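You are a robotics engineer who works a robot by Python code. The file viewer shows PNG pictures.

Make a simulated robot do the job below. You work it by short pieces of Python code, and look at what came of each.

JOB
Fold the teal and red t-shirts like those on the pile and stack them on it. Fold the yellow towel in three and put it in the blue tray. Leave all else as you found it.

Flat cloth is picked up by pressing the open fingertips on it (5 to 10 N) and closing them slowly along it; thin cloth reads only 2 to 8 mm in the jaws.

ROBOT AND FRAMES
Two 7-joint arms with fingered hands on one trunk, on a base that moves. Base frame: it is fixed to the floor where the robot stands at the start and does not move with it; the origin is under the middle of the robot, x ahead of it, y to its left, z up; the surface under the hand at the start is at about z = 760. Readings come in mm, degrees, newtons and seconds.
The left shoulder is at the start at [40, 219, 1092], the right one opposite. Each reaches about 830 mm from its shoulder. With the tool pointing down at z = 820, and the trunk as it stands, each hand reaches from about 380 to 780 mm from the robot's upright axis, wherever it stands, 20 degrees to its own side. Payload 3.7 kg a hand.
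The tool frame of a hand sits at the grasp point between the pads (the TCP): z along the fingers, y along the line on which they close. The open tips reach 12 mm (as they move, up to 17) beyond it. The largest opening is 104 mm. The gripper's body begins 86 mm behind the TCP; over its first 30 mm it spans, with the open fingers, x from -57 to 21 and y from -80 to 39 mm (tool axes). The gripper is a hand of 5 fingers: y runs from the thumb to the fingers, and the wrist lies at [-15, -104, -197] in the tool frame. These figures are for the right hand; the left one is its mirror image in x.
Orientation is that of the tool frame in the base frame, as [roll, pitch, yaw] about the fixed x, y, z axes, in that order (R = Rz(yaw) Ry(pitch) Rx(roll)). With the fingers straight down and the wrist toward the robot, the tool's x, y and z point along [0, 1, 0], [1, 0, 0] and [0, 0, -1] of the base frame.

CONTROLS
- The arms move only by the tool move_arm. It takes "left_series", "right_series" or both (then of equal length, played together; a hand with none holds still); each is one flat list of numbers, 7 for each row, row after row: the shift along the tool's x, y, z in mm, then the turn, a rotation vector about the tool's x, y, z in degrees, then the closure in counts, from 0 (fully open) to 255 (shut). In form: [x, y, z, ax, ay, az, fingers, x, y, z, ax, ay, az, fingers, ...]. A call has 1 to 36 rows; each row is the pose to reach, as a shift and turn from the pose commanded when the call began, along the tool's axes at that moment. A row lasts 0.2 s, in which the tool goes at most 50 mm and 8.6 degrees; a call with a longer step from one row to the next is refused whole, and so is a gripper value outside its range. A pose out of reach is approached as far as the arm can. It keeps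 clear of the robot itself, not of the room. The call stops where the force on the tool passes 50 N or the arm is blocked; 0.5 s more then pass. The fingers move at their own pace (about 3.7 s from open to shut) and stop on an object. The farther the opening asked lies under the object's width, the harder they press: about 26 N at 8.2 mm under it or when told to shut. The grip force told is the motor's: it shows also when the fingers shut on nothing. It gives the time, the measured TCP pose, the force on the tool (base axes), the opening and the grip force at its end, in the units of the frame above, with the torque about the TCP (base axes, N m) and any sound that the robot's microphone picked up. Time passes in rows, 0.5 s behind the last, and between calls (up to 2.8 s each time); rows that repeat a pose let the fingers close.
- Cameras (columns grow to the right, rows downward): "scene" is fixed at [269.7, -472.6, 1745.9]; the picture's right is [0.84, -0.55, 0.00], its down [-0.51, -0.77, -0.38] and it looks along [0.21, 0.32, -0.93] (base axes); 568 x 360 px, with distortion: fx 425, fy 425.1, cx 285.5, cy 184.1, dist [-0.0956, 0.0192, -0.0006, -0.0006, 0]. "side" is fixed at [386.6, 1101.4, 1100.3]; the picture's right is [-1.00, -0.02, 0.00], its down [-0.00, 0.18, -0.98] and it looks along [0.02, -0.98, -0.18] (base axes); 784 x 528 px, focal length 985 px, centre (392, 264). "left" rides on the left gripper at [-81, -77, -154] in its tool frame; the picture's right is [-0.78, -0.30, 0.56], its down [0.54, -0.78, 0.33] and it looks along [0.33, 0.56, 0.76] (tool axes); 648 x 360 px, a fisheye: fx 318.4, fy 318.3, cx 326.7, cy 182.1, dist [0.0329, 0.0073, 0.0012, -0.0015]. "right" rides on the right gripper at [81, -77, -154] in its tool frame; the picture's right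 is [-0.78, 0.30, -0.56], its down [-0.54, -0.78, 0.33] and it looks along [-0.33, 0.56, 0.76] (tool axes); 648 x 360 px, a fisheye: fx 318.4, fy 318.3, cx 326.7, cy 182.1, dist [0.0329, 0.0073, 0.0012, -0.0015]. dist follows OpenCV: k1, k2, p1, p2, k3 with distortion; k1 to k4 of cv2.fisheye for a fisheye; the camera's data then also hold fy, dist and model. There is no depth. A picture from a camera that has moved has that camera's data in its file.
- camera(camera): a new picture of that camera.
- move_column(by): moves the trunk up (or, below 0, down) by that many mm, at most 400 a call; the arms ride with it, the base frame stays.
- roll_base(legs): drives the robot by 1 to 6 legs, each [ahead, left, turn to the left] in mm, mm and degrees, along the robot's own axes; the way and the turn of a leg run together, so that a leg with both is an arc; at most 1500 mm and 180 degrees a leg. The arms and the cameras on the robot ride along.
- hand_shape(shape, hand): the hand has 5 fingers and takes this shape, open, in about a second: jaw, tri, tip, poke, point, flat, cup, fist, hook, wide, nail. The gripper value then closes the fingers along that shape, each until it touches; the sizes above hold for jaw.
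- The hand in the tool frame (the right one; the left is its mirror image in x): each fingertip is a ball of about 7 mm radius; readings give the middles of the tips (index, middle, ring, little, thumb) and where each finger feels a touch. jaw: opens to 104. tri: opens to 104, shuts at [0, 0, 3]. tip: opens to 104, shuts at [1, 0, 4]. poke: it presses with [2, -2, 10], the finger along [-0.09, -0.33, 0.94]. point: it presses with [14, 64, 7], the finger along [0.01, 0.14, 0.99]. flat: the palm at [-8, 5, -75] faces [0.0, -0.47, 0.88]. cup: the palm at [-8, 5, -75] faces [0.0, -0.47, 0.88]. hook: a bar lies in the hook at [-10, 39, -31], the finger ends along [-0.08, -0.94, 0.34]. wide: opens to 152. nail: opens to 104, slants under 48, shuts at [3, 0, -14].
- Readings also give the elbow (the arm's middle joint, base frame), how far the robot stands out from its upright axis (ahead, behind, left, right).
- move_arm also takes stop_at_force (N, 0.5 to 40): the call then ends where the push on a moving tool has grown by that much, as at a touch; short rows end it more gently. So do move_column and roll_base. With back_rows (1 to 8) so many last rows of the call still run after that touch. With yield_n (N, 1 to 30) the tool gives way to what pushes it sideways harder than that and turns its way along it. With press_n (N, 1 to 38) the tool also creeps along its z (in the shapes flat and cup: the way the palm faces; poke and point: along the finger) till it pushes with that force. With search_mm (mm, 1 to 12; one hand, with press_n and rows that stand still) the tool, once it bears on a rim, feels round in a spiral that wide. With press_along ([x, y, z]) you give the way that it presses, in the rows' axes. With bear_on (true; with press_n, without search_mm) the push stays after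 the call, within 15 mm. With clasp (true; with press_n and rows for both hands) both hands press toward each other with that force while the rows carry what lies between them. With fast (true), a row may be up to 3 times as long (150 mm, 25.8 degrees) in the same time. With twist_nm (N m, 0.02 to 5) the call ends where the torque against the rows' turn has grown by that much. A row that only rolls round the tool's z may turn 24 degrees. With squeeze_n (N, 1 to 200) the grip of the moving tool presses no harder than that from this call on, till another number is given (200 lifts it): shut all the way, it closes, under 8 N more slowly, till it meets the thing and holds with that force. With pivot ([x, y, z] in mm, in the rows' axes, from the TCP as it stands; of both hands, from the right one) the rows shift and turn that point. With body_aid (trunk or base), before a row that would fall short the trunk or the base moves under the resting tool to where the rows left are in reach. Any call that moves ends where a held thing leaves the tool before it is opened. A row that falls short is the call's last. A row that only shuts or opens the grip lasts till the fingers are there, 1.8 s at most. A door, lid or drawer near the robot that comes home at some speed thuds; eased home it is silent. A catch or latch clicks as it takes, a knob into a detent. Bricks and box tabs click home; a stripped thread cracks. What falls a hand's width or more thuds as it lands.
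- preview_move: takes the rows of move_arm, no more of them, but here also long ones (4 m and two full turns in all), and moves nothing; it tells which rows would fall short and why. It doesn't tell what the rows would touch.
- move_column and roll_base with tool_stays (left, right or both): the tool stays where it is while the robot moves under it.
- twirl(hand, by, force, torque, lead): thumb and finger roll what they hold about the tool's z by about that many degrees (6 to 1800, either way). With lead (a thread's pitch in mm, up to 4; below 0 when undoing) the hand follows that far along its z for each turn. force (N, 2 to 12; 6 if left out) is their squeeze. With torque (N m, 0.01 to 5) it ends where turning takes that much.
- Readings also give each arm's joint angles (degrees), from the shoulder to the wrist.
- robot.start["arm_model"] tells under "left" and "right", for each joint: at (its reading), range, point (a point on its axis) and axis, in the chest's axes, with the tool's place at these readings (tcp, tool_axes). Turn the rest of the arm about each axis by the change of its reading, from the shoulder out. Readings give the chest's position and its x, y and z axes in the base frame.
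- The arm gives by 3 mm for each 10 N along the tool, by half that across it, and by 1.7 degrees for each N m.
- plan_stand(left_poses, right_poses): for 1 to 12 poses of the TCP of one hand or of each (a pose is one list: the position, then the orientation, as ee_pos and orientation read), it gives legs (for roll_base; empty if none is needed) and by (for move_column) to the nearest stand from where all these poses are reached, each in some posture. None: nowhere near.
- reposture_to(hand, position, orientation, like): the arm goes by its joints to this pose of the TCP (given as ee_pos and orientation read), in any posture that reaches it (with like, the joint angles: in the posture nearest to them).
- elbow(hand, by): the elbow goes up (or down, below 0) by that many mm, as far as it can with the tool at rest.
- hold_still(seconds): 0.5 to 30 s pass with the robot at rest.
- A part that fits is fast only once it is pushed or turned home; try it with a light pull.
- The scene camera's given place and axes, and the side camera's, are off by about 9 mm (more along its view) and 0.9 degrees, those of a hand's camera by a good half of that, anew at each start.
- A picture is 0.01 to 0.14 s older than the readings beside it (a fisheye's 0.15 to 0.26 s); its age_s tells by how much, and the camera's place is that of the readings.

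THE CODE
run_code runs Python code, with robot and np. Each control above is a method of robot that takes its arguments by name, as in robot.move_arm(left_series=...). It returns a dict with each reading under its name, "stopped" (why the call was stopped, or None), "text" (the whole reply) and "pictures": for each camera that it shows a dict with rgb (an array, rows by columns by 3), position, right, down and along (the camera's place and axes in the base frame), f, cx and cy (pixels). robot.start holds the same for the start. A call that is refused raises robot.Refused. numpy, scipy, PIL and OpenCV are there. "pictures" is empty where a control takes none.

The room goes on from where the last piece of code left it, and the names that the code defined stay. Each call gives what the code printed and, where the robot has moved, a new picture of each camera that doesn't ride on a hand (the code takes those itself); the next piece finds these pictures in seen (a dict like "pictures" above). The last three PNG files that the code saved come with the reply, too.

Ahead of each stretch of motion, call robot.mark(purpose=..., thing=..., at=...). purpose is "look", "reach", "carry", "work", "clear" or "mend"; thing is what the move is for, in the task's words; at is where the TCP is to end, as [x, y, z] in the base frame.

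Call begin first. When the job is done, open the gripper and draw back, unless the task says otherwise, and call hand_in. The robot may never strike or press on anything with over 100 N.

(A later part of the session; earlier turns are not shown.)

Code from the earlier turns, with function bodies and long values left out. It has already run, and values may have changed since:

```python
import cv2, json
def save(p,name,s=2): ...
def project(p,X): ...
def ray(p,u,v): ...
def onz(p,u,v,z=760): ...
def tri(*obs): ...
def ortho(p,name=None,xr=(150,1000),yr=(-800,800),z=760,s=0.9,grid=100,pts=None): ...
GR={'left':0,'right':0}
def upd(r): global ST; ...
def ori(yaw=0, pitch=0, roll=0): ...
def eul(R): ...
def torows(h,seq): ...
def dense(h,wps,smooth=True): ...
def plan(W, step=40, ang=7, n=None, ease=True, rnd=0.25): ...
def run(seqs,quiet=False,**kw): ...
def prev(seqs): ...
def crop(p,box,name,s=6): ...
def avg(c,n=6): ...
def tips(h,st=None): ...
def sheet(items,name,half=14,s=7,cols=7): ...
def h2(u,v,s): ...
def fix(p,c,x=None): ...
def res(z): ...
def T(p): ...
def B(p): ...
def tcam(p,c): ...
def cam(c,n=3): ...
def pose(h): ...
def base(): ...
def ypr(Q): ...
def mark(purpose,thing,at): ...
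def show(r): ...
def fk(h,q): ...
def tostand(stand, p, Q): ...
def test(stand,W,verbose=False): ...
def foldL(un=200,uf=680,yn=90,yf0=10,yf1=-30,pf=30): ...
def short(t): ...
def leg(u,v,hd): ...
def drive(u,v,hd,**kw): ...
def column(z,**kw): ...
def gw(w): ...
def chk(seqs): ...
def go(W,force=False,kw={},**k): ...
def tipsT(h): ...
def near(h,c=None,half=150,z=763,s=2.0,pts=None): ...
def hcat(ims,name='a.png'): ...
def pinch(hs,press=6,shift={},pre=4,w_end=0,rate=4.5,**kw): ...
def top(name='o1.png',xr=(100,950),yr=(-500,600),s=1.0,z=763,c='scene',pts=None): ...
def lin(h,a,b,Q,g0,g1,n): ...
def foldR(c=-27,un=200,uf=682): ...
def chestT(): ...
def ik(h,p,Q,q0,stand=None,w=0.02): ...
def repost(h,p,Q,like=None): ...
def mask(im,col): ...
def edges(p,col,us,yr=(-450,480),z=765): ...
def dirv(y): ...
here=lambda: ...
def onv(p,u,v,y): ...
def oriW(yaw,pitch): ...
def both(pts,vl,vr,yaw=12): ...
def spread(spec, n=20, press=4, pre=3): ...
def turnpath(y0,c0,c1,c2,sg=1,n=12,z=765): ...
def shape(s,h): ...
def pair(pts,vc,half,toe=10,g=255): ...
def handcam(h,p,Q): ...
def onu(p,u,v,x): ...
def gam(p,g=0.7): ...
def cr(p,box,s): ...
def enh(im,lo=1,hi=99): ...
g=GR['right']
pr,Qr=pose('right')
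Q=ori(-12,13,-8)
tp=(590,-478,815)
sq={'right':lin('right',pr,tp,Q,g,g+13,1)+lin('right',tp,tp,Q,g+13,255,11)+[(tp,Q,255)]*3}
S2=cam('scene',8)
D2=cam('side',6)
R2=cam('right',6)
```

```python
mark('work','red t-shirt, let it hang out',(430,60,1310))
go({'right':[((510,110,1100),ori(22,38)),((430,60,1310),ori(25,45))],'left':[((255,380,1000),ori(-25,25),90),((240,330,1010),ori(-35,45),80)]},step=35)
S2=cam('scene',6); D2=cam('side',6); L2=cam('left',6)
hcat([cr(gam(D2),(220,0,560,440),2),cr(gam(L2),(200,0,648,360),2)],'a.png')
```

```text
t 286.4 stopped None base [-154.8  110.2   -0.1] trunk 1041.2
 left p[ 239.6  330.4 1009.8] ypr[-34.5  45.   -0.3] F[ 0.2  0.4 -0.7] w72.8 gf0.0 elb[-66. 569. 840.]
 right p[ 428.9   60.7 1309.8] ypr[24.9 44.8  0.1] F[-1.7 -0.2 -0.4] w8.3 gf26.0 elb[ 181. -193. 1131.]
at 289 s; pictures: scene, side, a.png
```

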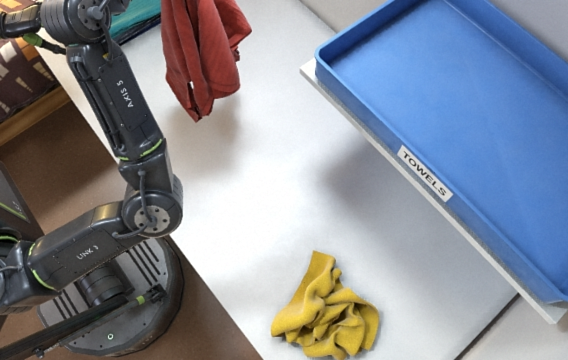

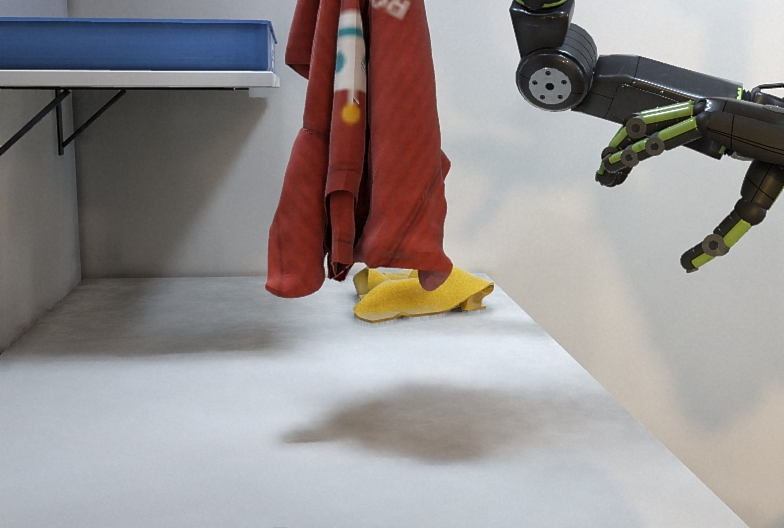

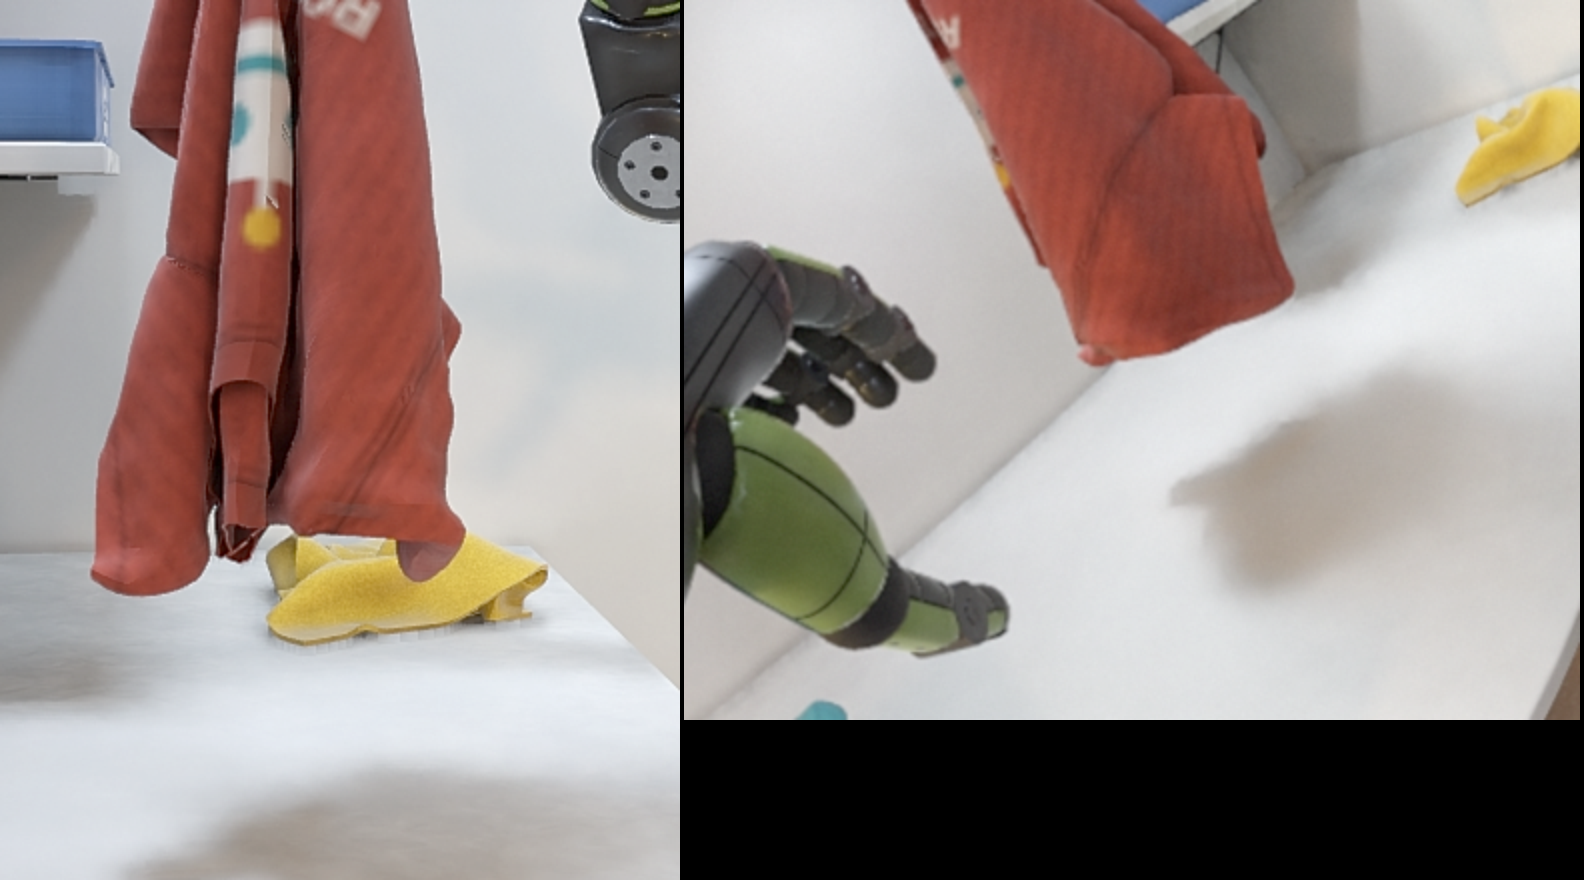

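```python
print(onv(D2,395,268,90),onv(D2,285,296,90))
for y,u in [(85,440),(95,410),(105,390),(110,370)]:
    print(y,u,short(test(here(),{'right':[((u,50,1230),ori(y,25)),((u,60,1170),ori(y,22)),((u-80,80,1050),ori(y,15)),((u-190,100,900),ori(y,10))]})))
```

```text
[414.   90.  926.6] [523.8  90.  899.7]
85 440 R:1,2:the arm is s
95 410 R:1,2:the arm is s
105 390 R:1,2:joint 4 at i
110 370 R:1,2:the arm is s
at 289 s; pictures: scene, side
```

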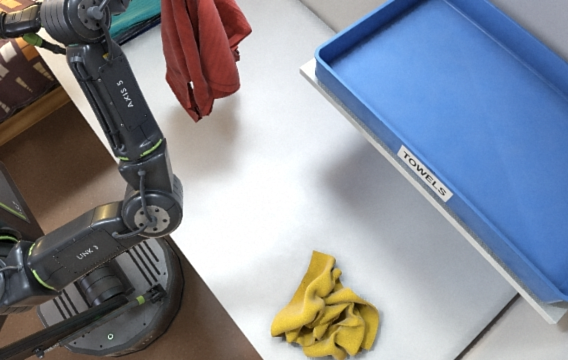

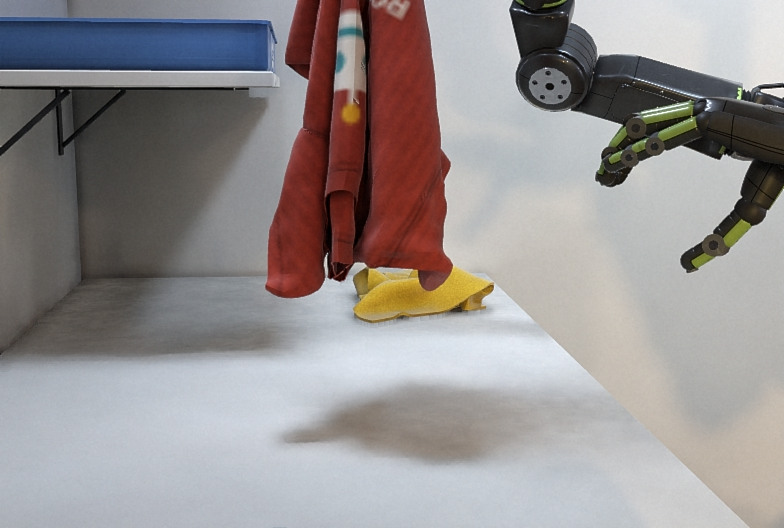

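```python
Wr=[((520,150,1230),ori(95,28)),((515,130,1165),ori(105,24)),((420,120,1060),ori(108,15)),((310,115,930),ori(108,10))]
t=test((-40,90,20,1041),{'right':Wr}); print(t)
if 'every row' in t:
    mark('work','red t-shirt, lay the shoulders out',Wr[-1][0])
    drive(-40,90,20)
    go({'right':Wr},step=28,ang=6)
    top(s=1.2,xr=(100,800),yr=(-250,480),z=775)
```

```text
every row is in reach
t 291.0 stopped None base [-36.6  93.3  19.9] trunk 1041.2
 left p[ 256.4  430.4 1009.4] ypr[-14.5  44.9  -0.3] F[ 0.   0.3 -1. ] w72.8 gf0.1 elb[-113.  551.  840.]
 right p[ 527.   241.2 1309.1] ypr[44.8 44.9  0. ] F[-1.7 -0.9  0.1] w8.3 gf26.3 elb[ 379.  -83. 1130.]
t 297.4 stopped None base [-36.4  93.3  19.9] trunk 1040.4
 left p[ 255.1  429.5 1010.3] ypr[-14.6  45.   -0.1] F[-0.1  0.3 -1.4] w72.8 gf0.1 elb[-113.  551.  840.]
 right p[309.5 115.  930.3] ypr[108.   10.1   0.1] F[-0.3  0.4 -0.4] w7.8 gf25.7 elb[ 337. -222.  904.]
at 298 s; pictures: scene, side, o1.png
```

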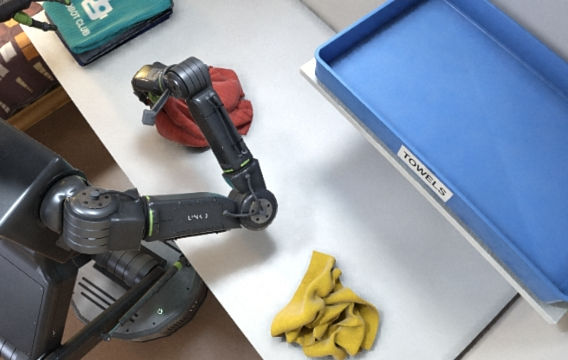

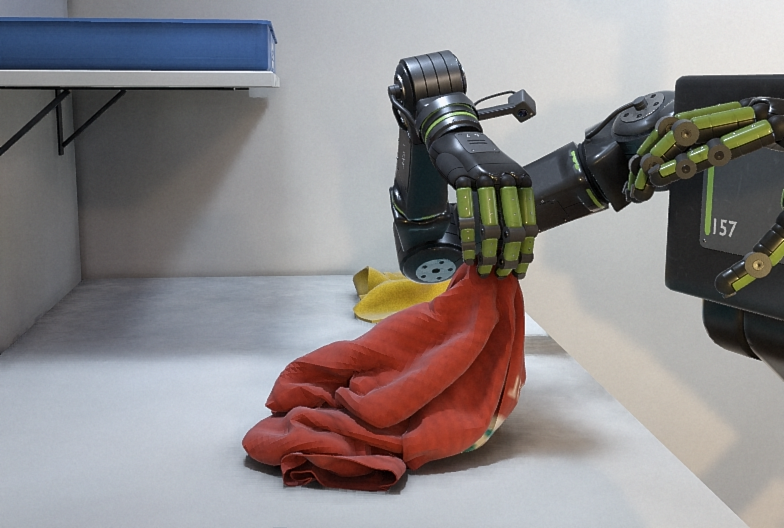

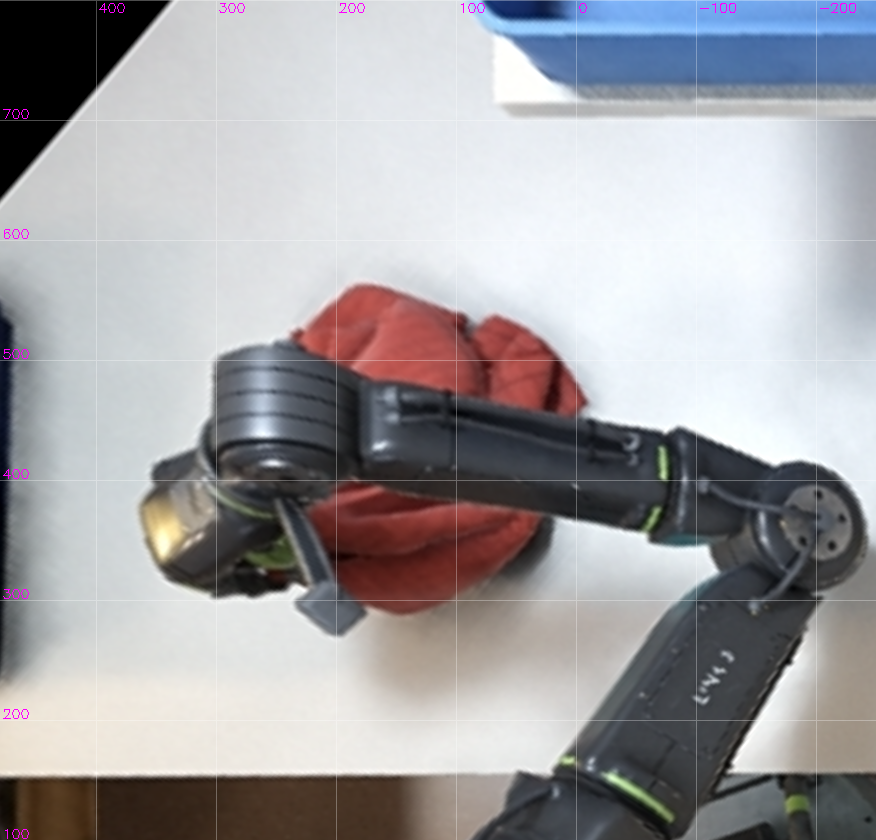

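```python
mark('reach','red t-shirt, left shoulder',(520,250,900))
go({'left':[((400,360,980),ori(-30,20),110),((520,260,900),ori(-40,8),gw(55))]},step=35)
L2=cam('left',6); D2=cam('side',6); S2=cam('scene',6)
save(gam(L2),'a.png',2.2); hcat([cr(gam(D2),(220,300,540,510),3)],'b.png')
```

```text
t 301.7 stopped None base [-36.4  93.3  19.9] trunk 1041.0
 left p[520.9 259.8 899. ] ypr[-40.1   8.1  -0.2] F[ 0.1  0.1 -0.6] w55.4 gf0.1 elb[189. 457. 945.]
 right p[310.9 113.9 930.4] ypr[108.   10.2   0.2] F[-0.6  0.4 -0.4] w7.8 gf26.6 elb[ 336. -223.  905.]
at 310 s; pictures: scene, side, a.png, b.png
```

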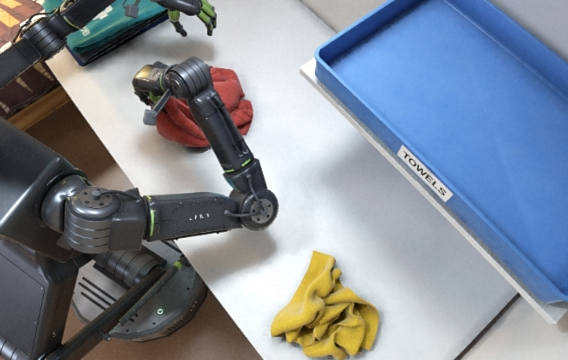

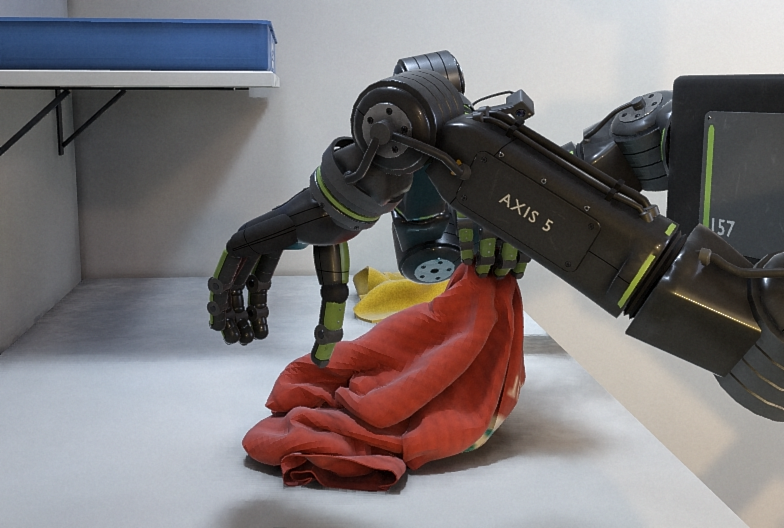

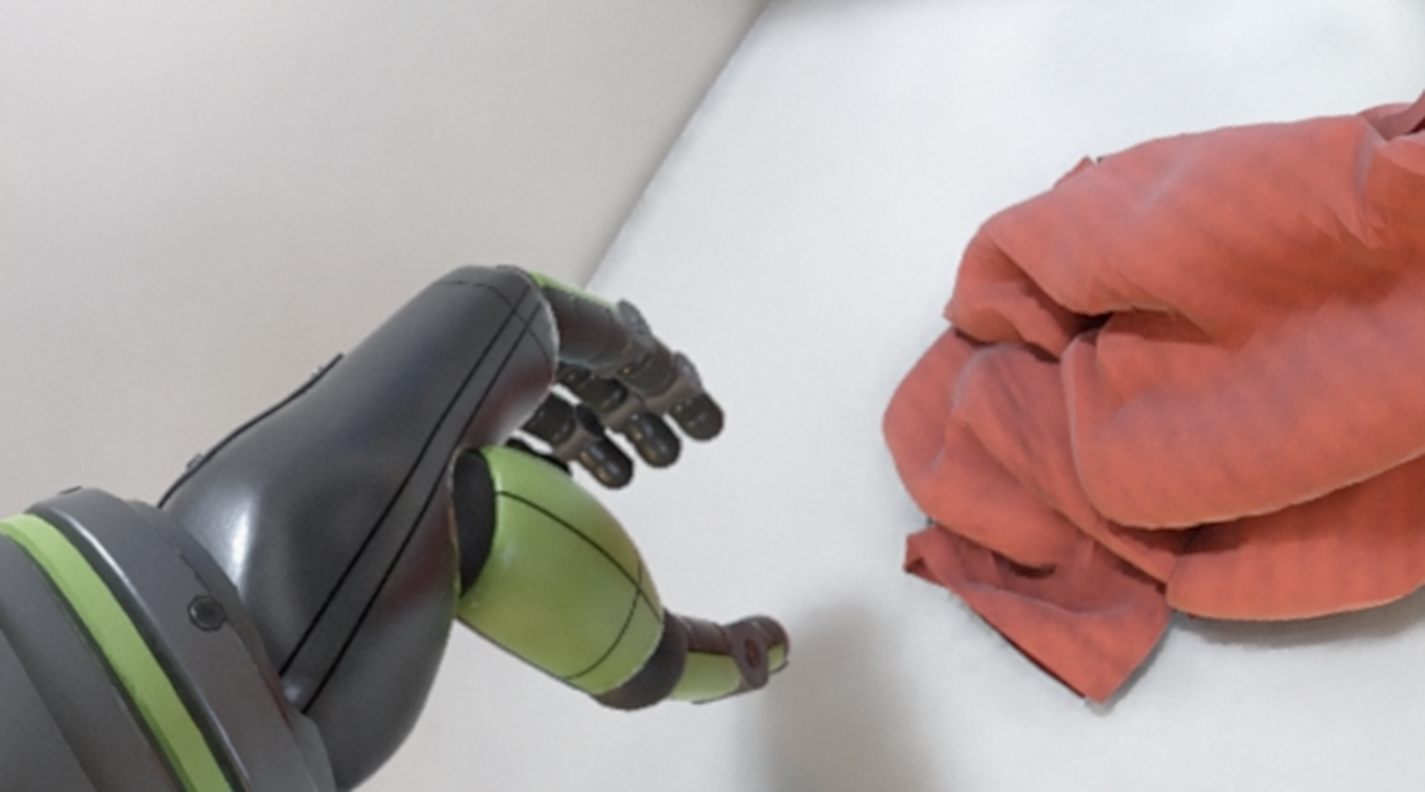

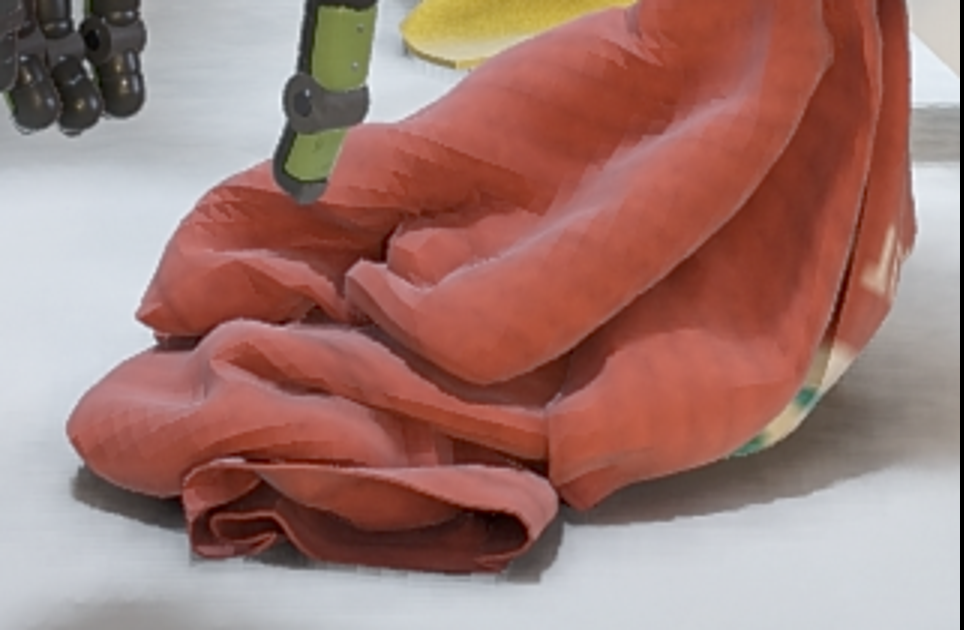

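```python
def enh2(im,s=10,k=3.0):
    g=im[...,0].astype(float)+im[...,1]*0.5; m=mask(im,'red'); b=cv2.GaussianBlur(g,(0,0),s)
    v=np.clip(0.55+k*(g-b)/(b+10)+0.6*(b-np.median(b[m]))/np.median(b[m]),0,1)*255
    o=im.copy(); o[m]=np.stack([v,v*.85,v*.85],-1)[m].astype(np.uint8); return o
L2=cam('left',12); D2=cam('side',10)
hcat([enh2(cr(L2,(390,110,560,330),4)),enh2(cr(D2,(235,380,425,500),4.5))],'a.png')
print(tri((L2,955/2.2,378/2.2),(D2,220+205/3,300+352/3)), tri((L2,884/2.2,425/2.2),(D2,220+68/3,300+428/3)),tri((L2,908/2.2,570/2.2),(D2,220+192/3,300+555/3)),tri((L2,1100/2.2,702/2.2),(D2,220+555/3,300+500/3)))
```

```text
(array([523.7, 161.8, 799.8]), [2.8, 2.8]) (array([562.5, 182.9, 781.7]), [0.9, 0.9]) (array([526.9, 238.4, 764. ]), [2.0, 2.0]) (array([424.6, 257.2, 784.5]), [3.4, 3.4])
at 322 s; pictures: a.png
```

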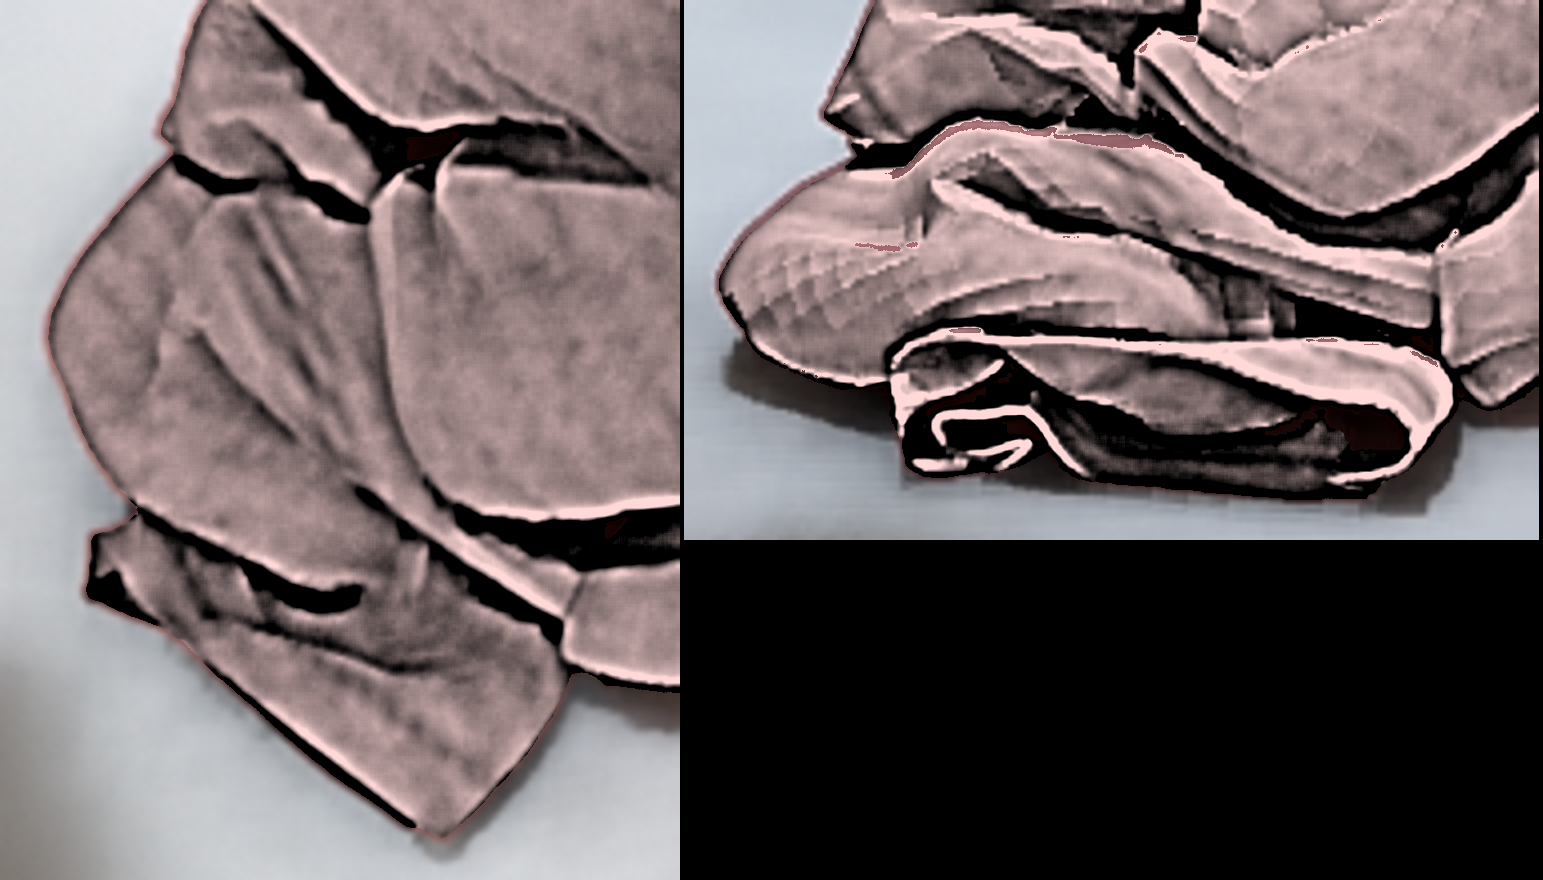

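```python
Q=ori(-8,3)
go({'left':[((545,190,850),ori(-15,4),gw(48)),((546,172,786),Q,gw(46))]},step=22)
r=pinch(['left'],press=6,pre=6)
L2=cam('left',4); D2=cam('side',4); hcat([gam(L2)['rgb'],cr(gam(D2),(180,300,540,510),1.7)],'a.png')
```

```text
t 327.7 stopped None base [-36.4  93.3  19.9] trunk 1041.1
 left p[546.2 172.6 786.4] ypr[-8.1  2.9  0.3] F[-0.6  0.1 -0.3] w46.5 gf0.1 elb[209. 384. 922.]
 right p[310.9 113.7 930.4] ypr[108.   10.2   0.2] F[-0.3  0.1 -0.5] w7.8 gf25.6 elb[ 337. -222.  905.]
t 334.5 stopped None base [-36.4  93.3  19.9] trunk 1041.2
 left p[546.5 172.  774.9] ypr[-8.2  3.2  0.3] F[-1.1 -0.7  5.5] w7.5 gf26.0 elb[207. 383. 915.]
 right p[310.8 113.6 930.5] ypr[108.   10.2   0.1] F[-0.2  0.3 -0.6] w7.8 gf26.1 elb[ 335. -222.  905.]
at 335 s; pictures: scene, side, a.png
```

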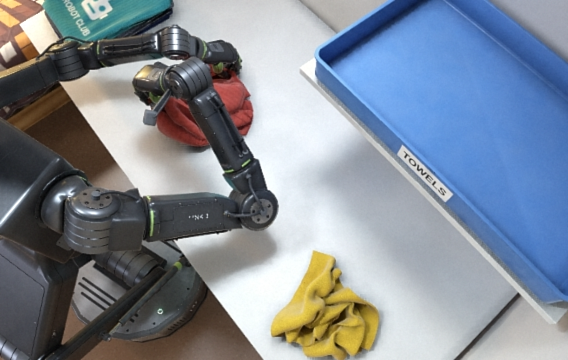

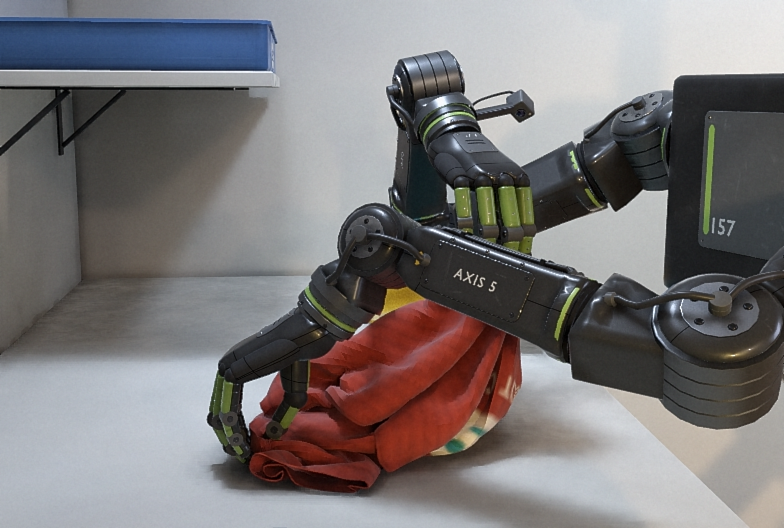

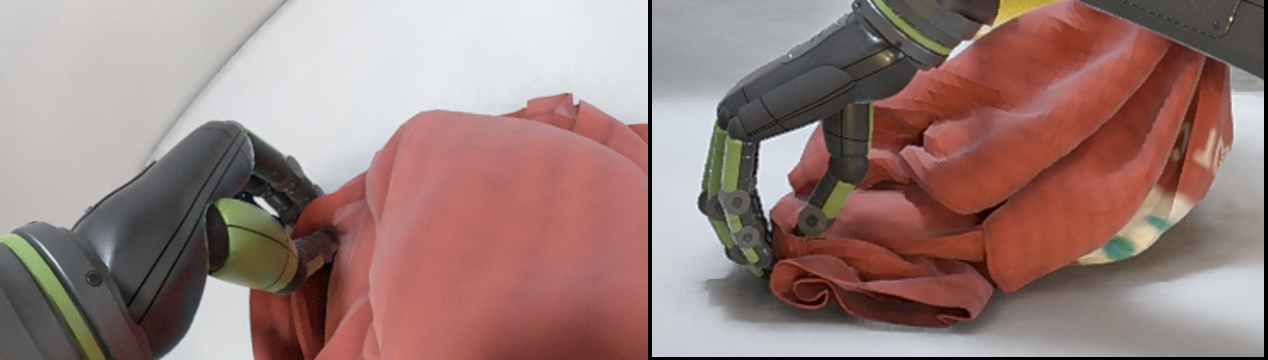

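```python
mark('work','red t-shirt, draw the shoulders apart',(585,320,830))
go({'left':[((560,215,820),ori(-6,8)),((585,310,835),ori(-3,12))],'right':[((295,105,905),ori(104,10)),((280,95,865),ori(98,8))]},step=22)
mark('reach','red t-shirt, right shoulder',(480,-70,900))
pr,Qr=pose('right')
run({'right':[(pr,Qr,200),(pr,Qr,gw(45)),(pr+[0,0,10],Qr,gw(45))]},quiet=True)
go({'right':[((290,70,950),ori(90,10),gw(45)),((420,-80,940),ori(25,10),gw(50))]},step=35)
R2=cam('right',8); save(gam(R2),'a.png',2.0); top(s=1.2,xr=(150,750),yr=(-200,420),z=780)
```

```text
t 336.8 stopped None base [-36.4  93.3  19.9] trunk 1041.2
 left p[584.3 311.2 831.2] ypr[-2.8 11.4 -0.2] F[-2.1 -1.3 -0.7] w7.0 gf25.8 elb[184. 454. 931.]
 right p[281.3  95.9 863.9] ypr[98.   8.1 -0.1] F[ 1.9  1.7 -0.4] w7.3 gf26.3 elb[ 290. -273.  880.]
t 343.4 stopped None base [-36.4  93.3  19.9] trunk 1040.9
 left p[584.4 310.7 830.9] ypr[-2.8 11.4 -0.1] F[-0.4  0.3 -0.5] w7.0 gf25.8 elb[184. 454. 930.]
 right p[419.7 -80.3 940.5] ypr[24.8 10.4 -0. ] F[-0.6 -0.   0. ] w49.4 gf0.1 elb[ 212. -375.  950.]
at 348 s; pictures: scene, side, a.png, o1.png
```

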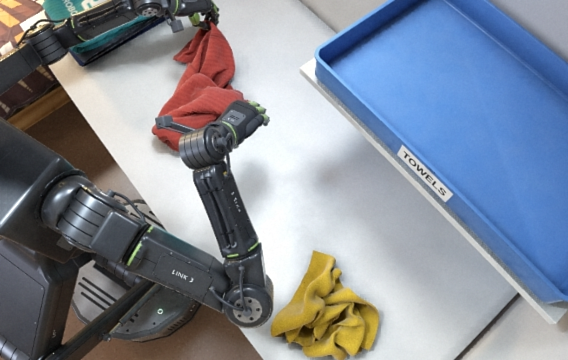

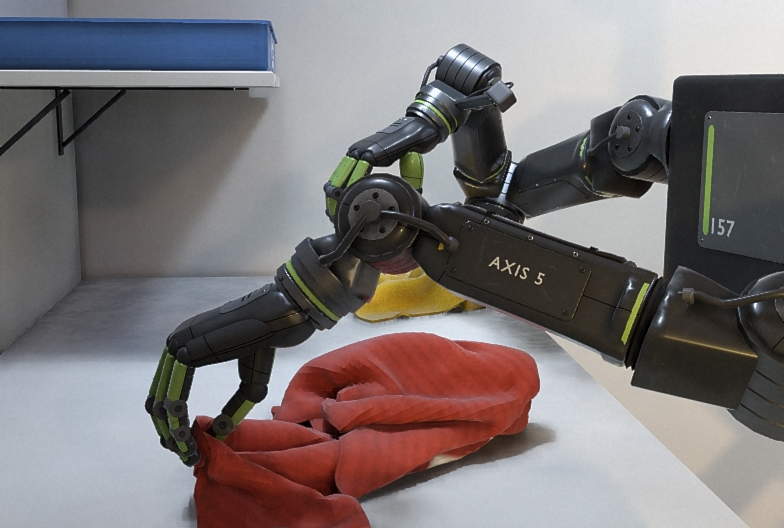

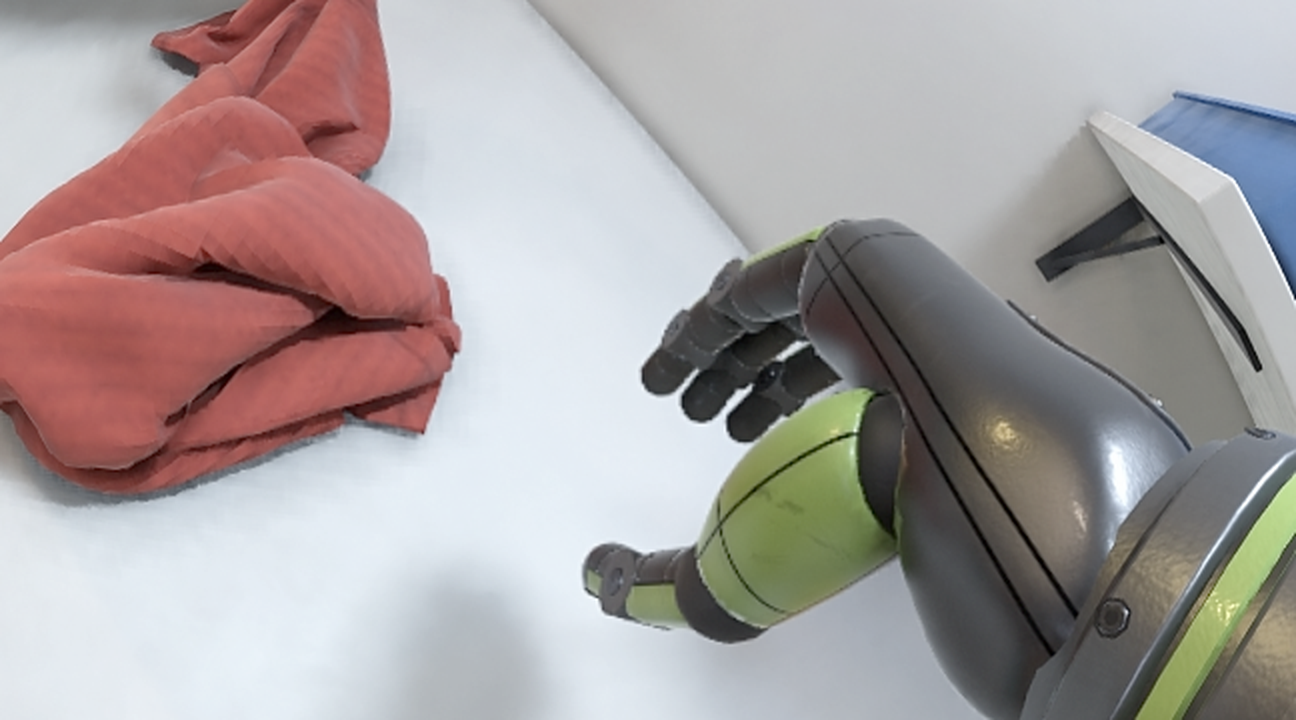

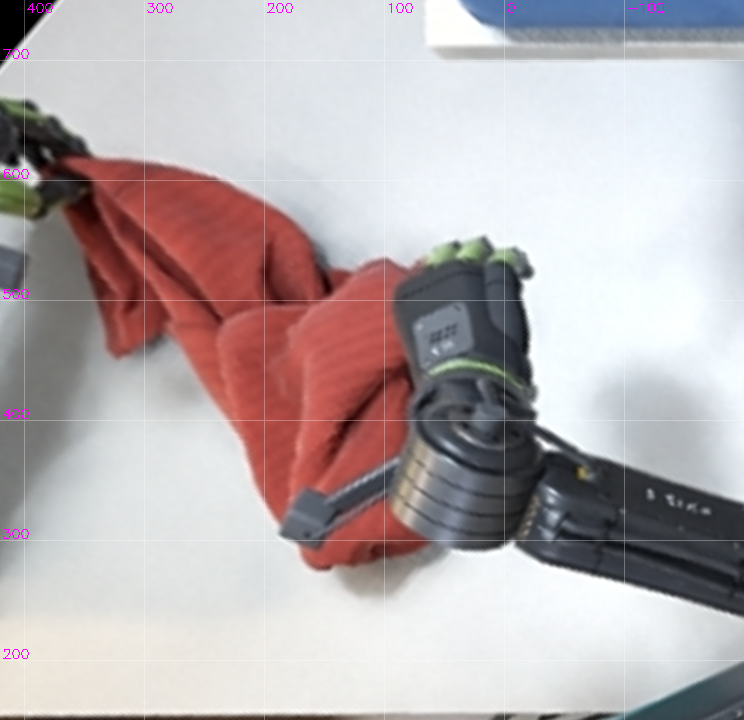

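```python
D2=cam('side',6); S2=cam('scene',6)
hcat([enh2(cr(R2,(0,40,260,270),3),k=2),enh2(cr(D2,(250,315,550,480),2.8),k=2)],'a.png')
def epi(p,u,v,zs): return [onz(p,u,v,z) for z in zs]
for uv in [(330/2,168/2),(390/2,230/2),(455/2,335/2),(425/2,432/2)]:
    X=epi(R2,*uv,[770,800,830,860]); print(np.array(X).round().tolist(), project(D2,np.array(X)).round().tolist())
```

```text
[[520.0, 172.0, 770.0], [498.0, 150.0, 800.0], [476.0, 128.0, 830.0], [454.0, 107.0, 860.0]] [[290.0, 450.0], [313.0, 411.0], [335.0, 374.0], [357.0, 338.0]]
[[531.0, 113.0, 770.0], [508.0, 97.0, 800.0], [485.0, 81.0, 830.0], [461.0, 64.0, 860.0]] [[279.0, 429.0], [302.0, 394.0], [325.0, 360.0], [347.0, 328.0]]
[[523.0, 30.0, 770.0], [501.0, 22.0, 800.0], [478.0, 14.0, 830.0], [456.0, 6.0, 860.0]] [[288.0, 402.0], [309.0, 373.0], [329.0, 344.0], [349.0, 315.0]]
[[466.0, -9.0, 770.0], [449.0, -13.0, 800.0], [432.0, -17.0, 830.0], [415.0, -22.0, 860.0]] [[339.0, 390.0], [354.0, 363.0], [369.0, 336.0], [384.0, 309.0]]
at 348 s; pictures: a.png
```

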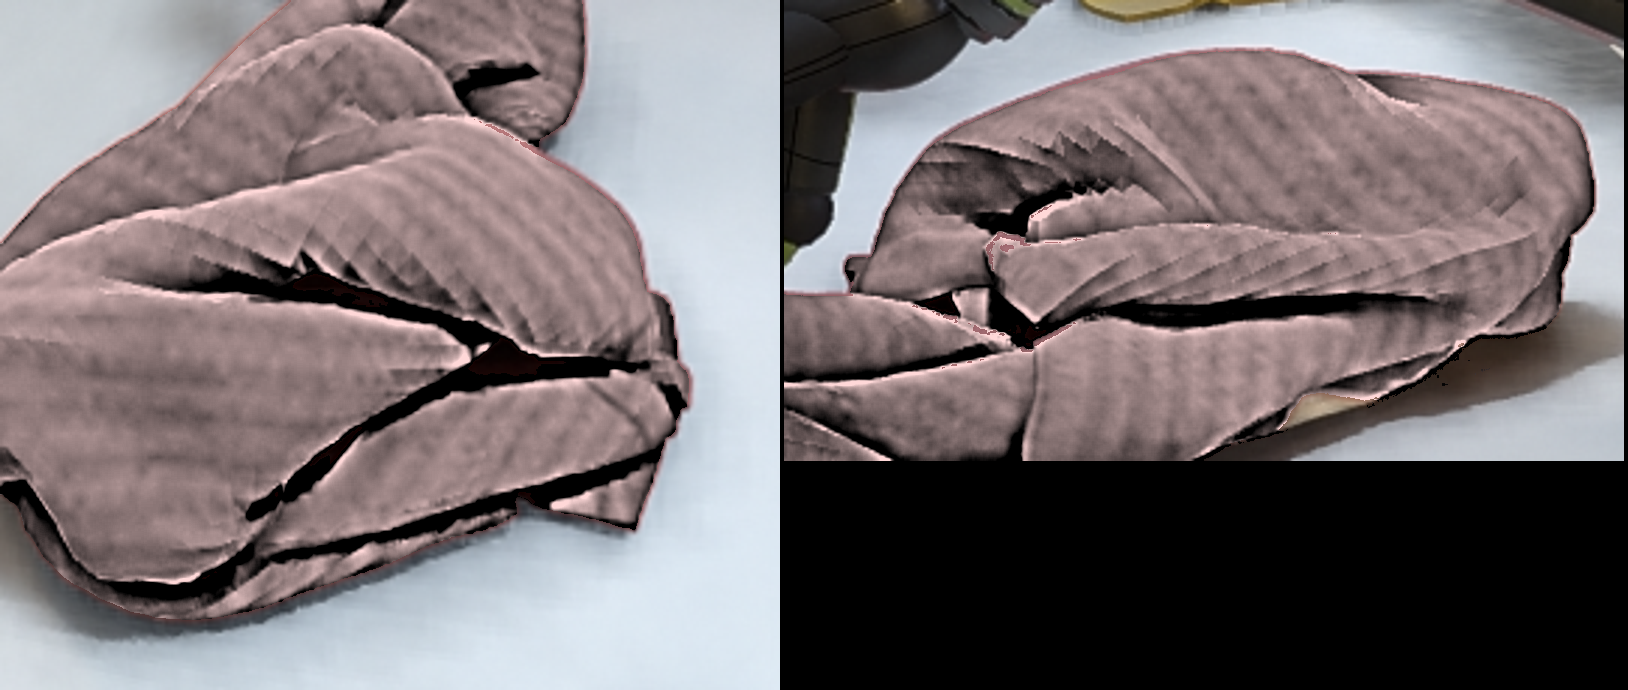

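```python
def closeat(h,tp,Q,n=None,kw={}):
    g=GR[h]; n=n or int(np.ceil((255-g)/13)); 
    sq={h:lin(h,pose(h)[0],tp,Q,g,255,n)+[(tp,Q,255)]*3}
    if chk(sq): return run(sq,**kw)
    raise RuntimeError('reach')
mark('work','red t-shirt, turn the hem back',(240,-60,900))
Q=ori(22,3)
go({'right':[((480,60,900),ori(22,6),gw(72)),((490,82,860),Q,gw(72)),((490,82,815),Q,gw(70))]},step=28)
closeat('right',(490,82,813),Q)
go({'right':[((470,70,890),ori(25,10)),((370,10,950),ori(45,12)),((240,-70,900),ori(70,10))]},step=28)
top(s=1.2,xr=(120,750),yr=(-250,420),z=780)
```

```text
t 350.6 stopped None base [-36.4  93.3  19.9] trunk 1041.5
 left p[584.4 310.9 830.9] ypr[-2.8 11.4 -0.1] F[ 0.   0.4 -0.6] w7.0 gf26.3 elb[184. 454. 931.]
 right p[488.7  82.  814.4] ypr[22.2  2.5  0. ] F[-0.3  0.   0.6] w71.2 gf0.0 elb[ 318. -231.  883.]
t 355.9 stopped None base [-36.4  93.3  19.9] trunk 1041.5
 left p[584.5 310.9 830.9] ypr[-2.8 11.4 -0.1] F[-0.4  0.1 -0.6] w7.0 gf26.8 elb[184. 454. 930.]
 right p[490.5  82.  813.6] ypr[22.2  3.1 -0.2] F[-0.6  0.2 -0.1] w7.3 gf25.9 elb[ 318. -232.  882.]
15 rows: right hand would fall short: row 8, 9, 10, 11, 12, 13, 14, 15 (row 8: joint 4 at its end (1 is at the shoulder); short by 15.0 mm and 2.0 degrees; the last pose is in reach with the trunk moved by -150.0 mm; with body_aid the robot looks for a place from which the rows are in reach)
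Traceback (most recent call last):
  File "code85", line 11, in <module>
    go({'right':[((470,70,890),ori(25,10)),((370,10,950),ori(45,12)),((240,-70,900),ori(70,10))]},step=28)
    ~~^^^^^^^^^^^^^^^^^^^^^^^^^^^^^^^^^^^^^^^^^^^^^^^^^^^^^^^^^^^^^^^^^^^^^^^^^^^^^^^^^^^^^^^^^^^^^^^^^^^^
  File "code12", line 25, in go
    raise RuntimeError('not in reach')
RuntimeError: not in reach
at 356 s; pictures: scene, side
```

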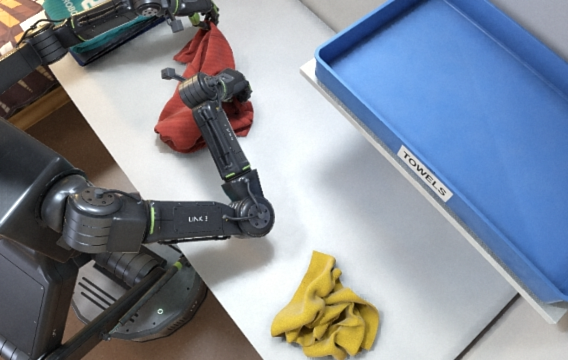

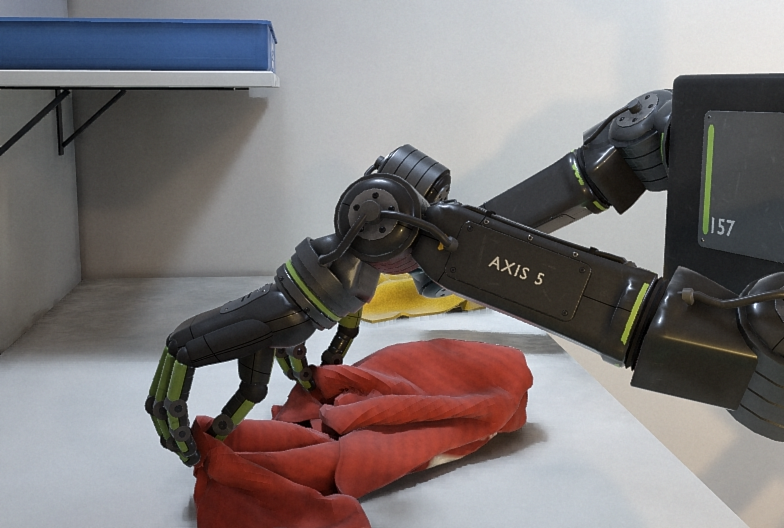

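```python
go({'right':[((475,90,870),ori(24,8)),((440,110,940),ori(30,10))]},step=28)
drive(-150,130,0,tool_stays='left')
go({'right':[((205,-10,880),ori(45,8))]},step=28)
top(s=1.2,xr=(120,750),yr=(-250,420),z=780)
```

```text
t 357.7 stopped None base [-36.4  93.3  19.9] trunk 1041.5
 left p[584.4 310.9 830.8] ypr[-2.8 11.4 -0.1] F[-0.5  0.3 -0.4] w7.0 gf25.9 elb[184. 454. 930.]
 right p[439.7 109.6 939.2] ypr[29.7 10.1  0.1] F[-0.5 -0.2 -0.3] w4.7 gf25.9 elb[ 359. -204.  940.]
t 361.2 stopped None base [-150.3  124.7    0.2] trunk 1041.1
 left p[585.6 311.6 831.3] ypr[-2.7 11.8 -0.1] F[-0.8  0.7 -1.3] w7.0 gf25.8 elb[176. 444. 949.]
 right p[305.9 -16.7 939.4] ypr[ 9.8 10.1  0.1] F[-0.5  0.1 -0.2] w4.4 gf26.4 elb[ 123. -284.  939.]
t 363.7 stopped None base [-150.2  124.7    0.2] trunk 1041.1
 left p[585.5 310.8 831.2] ypr[-2.7 11.8 -0.1] F[-1.8 -0.6 -0.8] w7.0 gf26.2 elb[176. 444. 949.]
 right p[204.9 -10.1 880.4] ypr[44.9  8.4 -0.2] F[ 1.1  1.1 -0.5] w3.1 gf25.7 elb[  28. -352.  918.]
at 364 s; pictures: scene, side, o1.png
```

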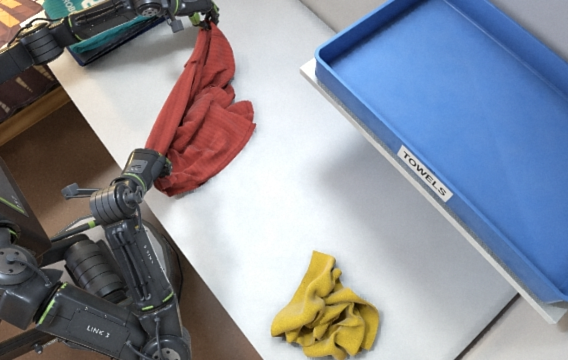

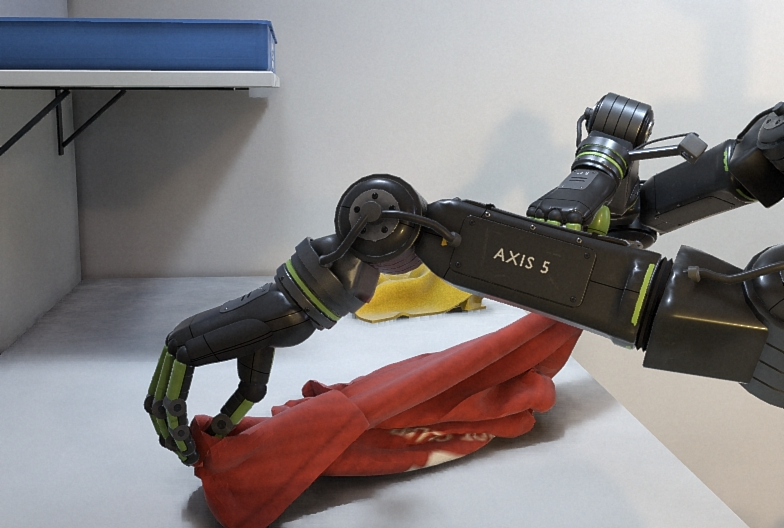

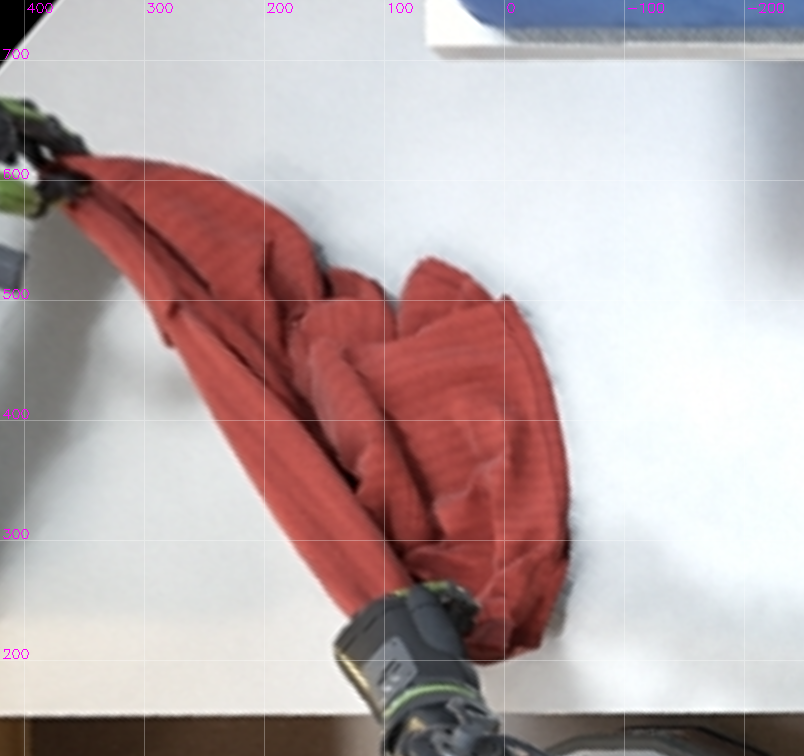

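```python
pr,Qr=pose('right')
go({'right':[((200,30,835),ori(48,6))]},step=25)
pr,Qr=pose('right')
run({'right':[(pr,Qr,200),(pr,Qr,gw(42)),(pr+[0,0,15],Qr,gw(42))]},quiet=True)
mark('reach','red t-shirt, right shoulder',(520,0,900))
go({'right':[((225,10,920),ori(40,10),gw(44)),((490,-25,905),ori(5,8),gw(46))]},step=35)
R2=cam('right',10); D2=cam('side',4); hcat([enh2(cr(R2,(0,40,330,340),3),k=2),cr(gam(D2),(250,340,420,460),3)],'a.png')
```

```text
t 366.2 stopped None base [-150.2  124.7    0.2] trunk 1041.1
 left p[585.6 311.3 831.1] ypr[-2.7 11.8 -0.1] F[-1.   0.1 -0.8] w3.4 gf26.0 elb[176. 444. 949.]
 right p[200.3  28.8 834.7] ypr[48.   5.9  0.3] F[ 0.   0.4 -0.3] w2.6 gf26.1 elb[  48. -321.  884.]
t 371.3 stopped None base [-150.2  124.7    0.2] trunk 1041.1
 left p[585.8 311.7 831.4] ypr[-2.7 11.8 -0.1] F[-0.8  0.4 -0.6] w3.1 gf26.5 elb[175. 446. 948.]
 right p[490.5 -23.5 904.8] ypr[ 5.3  7.9 -0.3] F[-0.6  0.2 -0.1] w45.2 gf0.1 elb[ 166. -219.  946.]
at 371 s; pictures: scene, side, a.png
```

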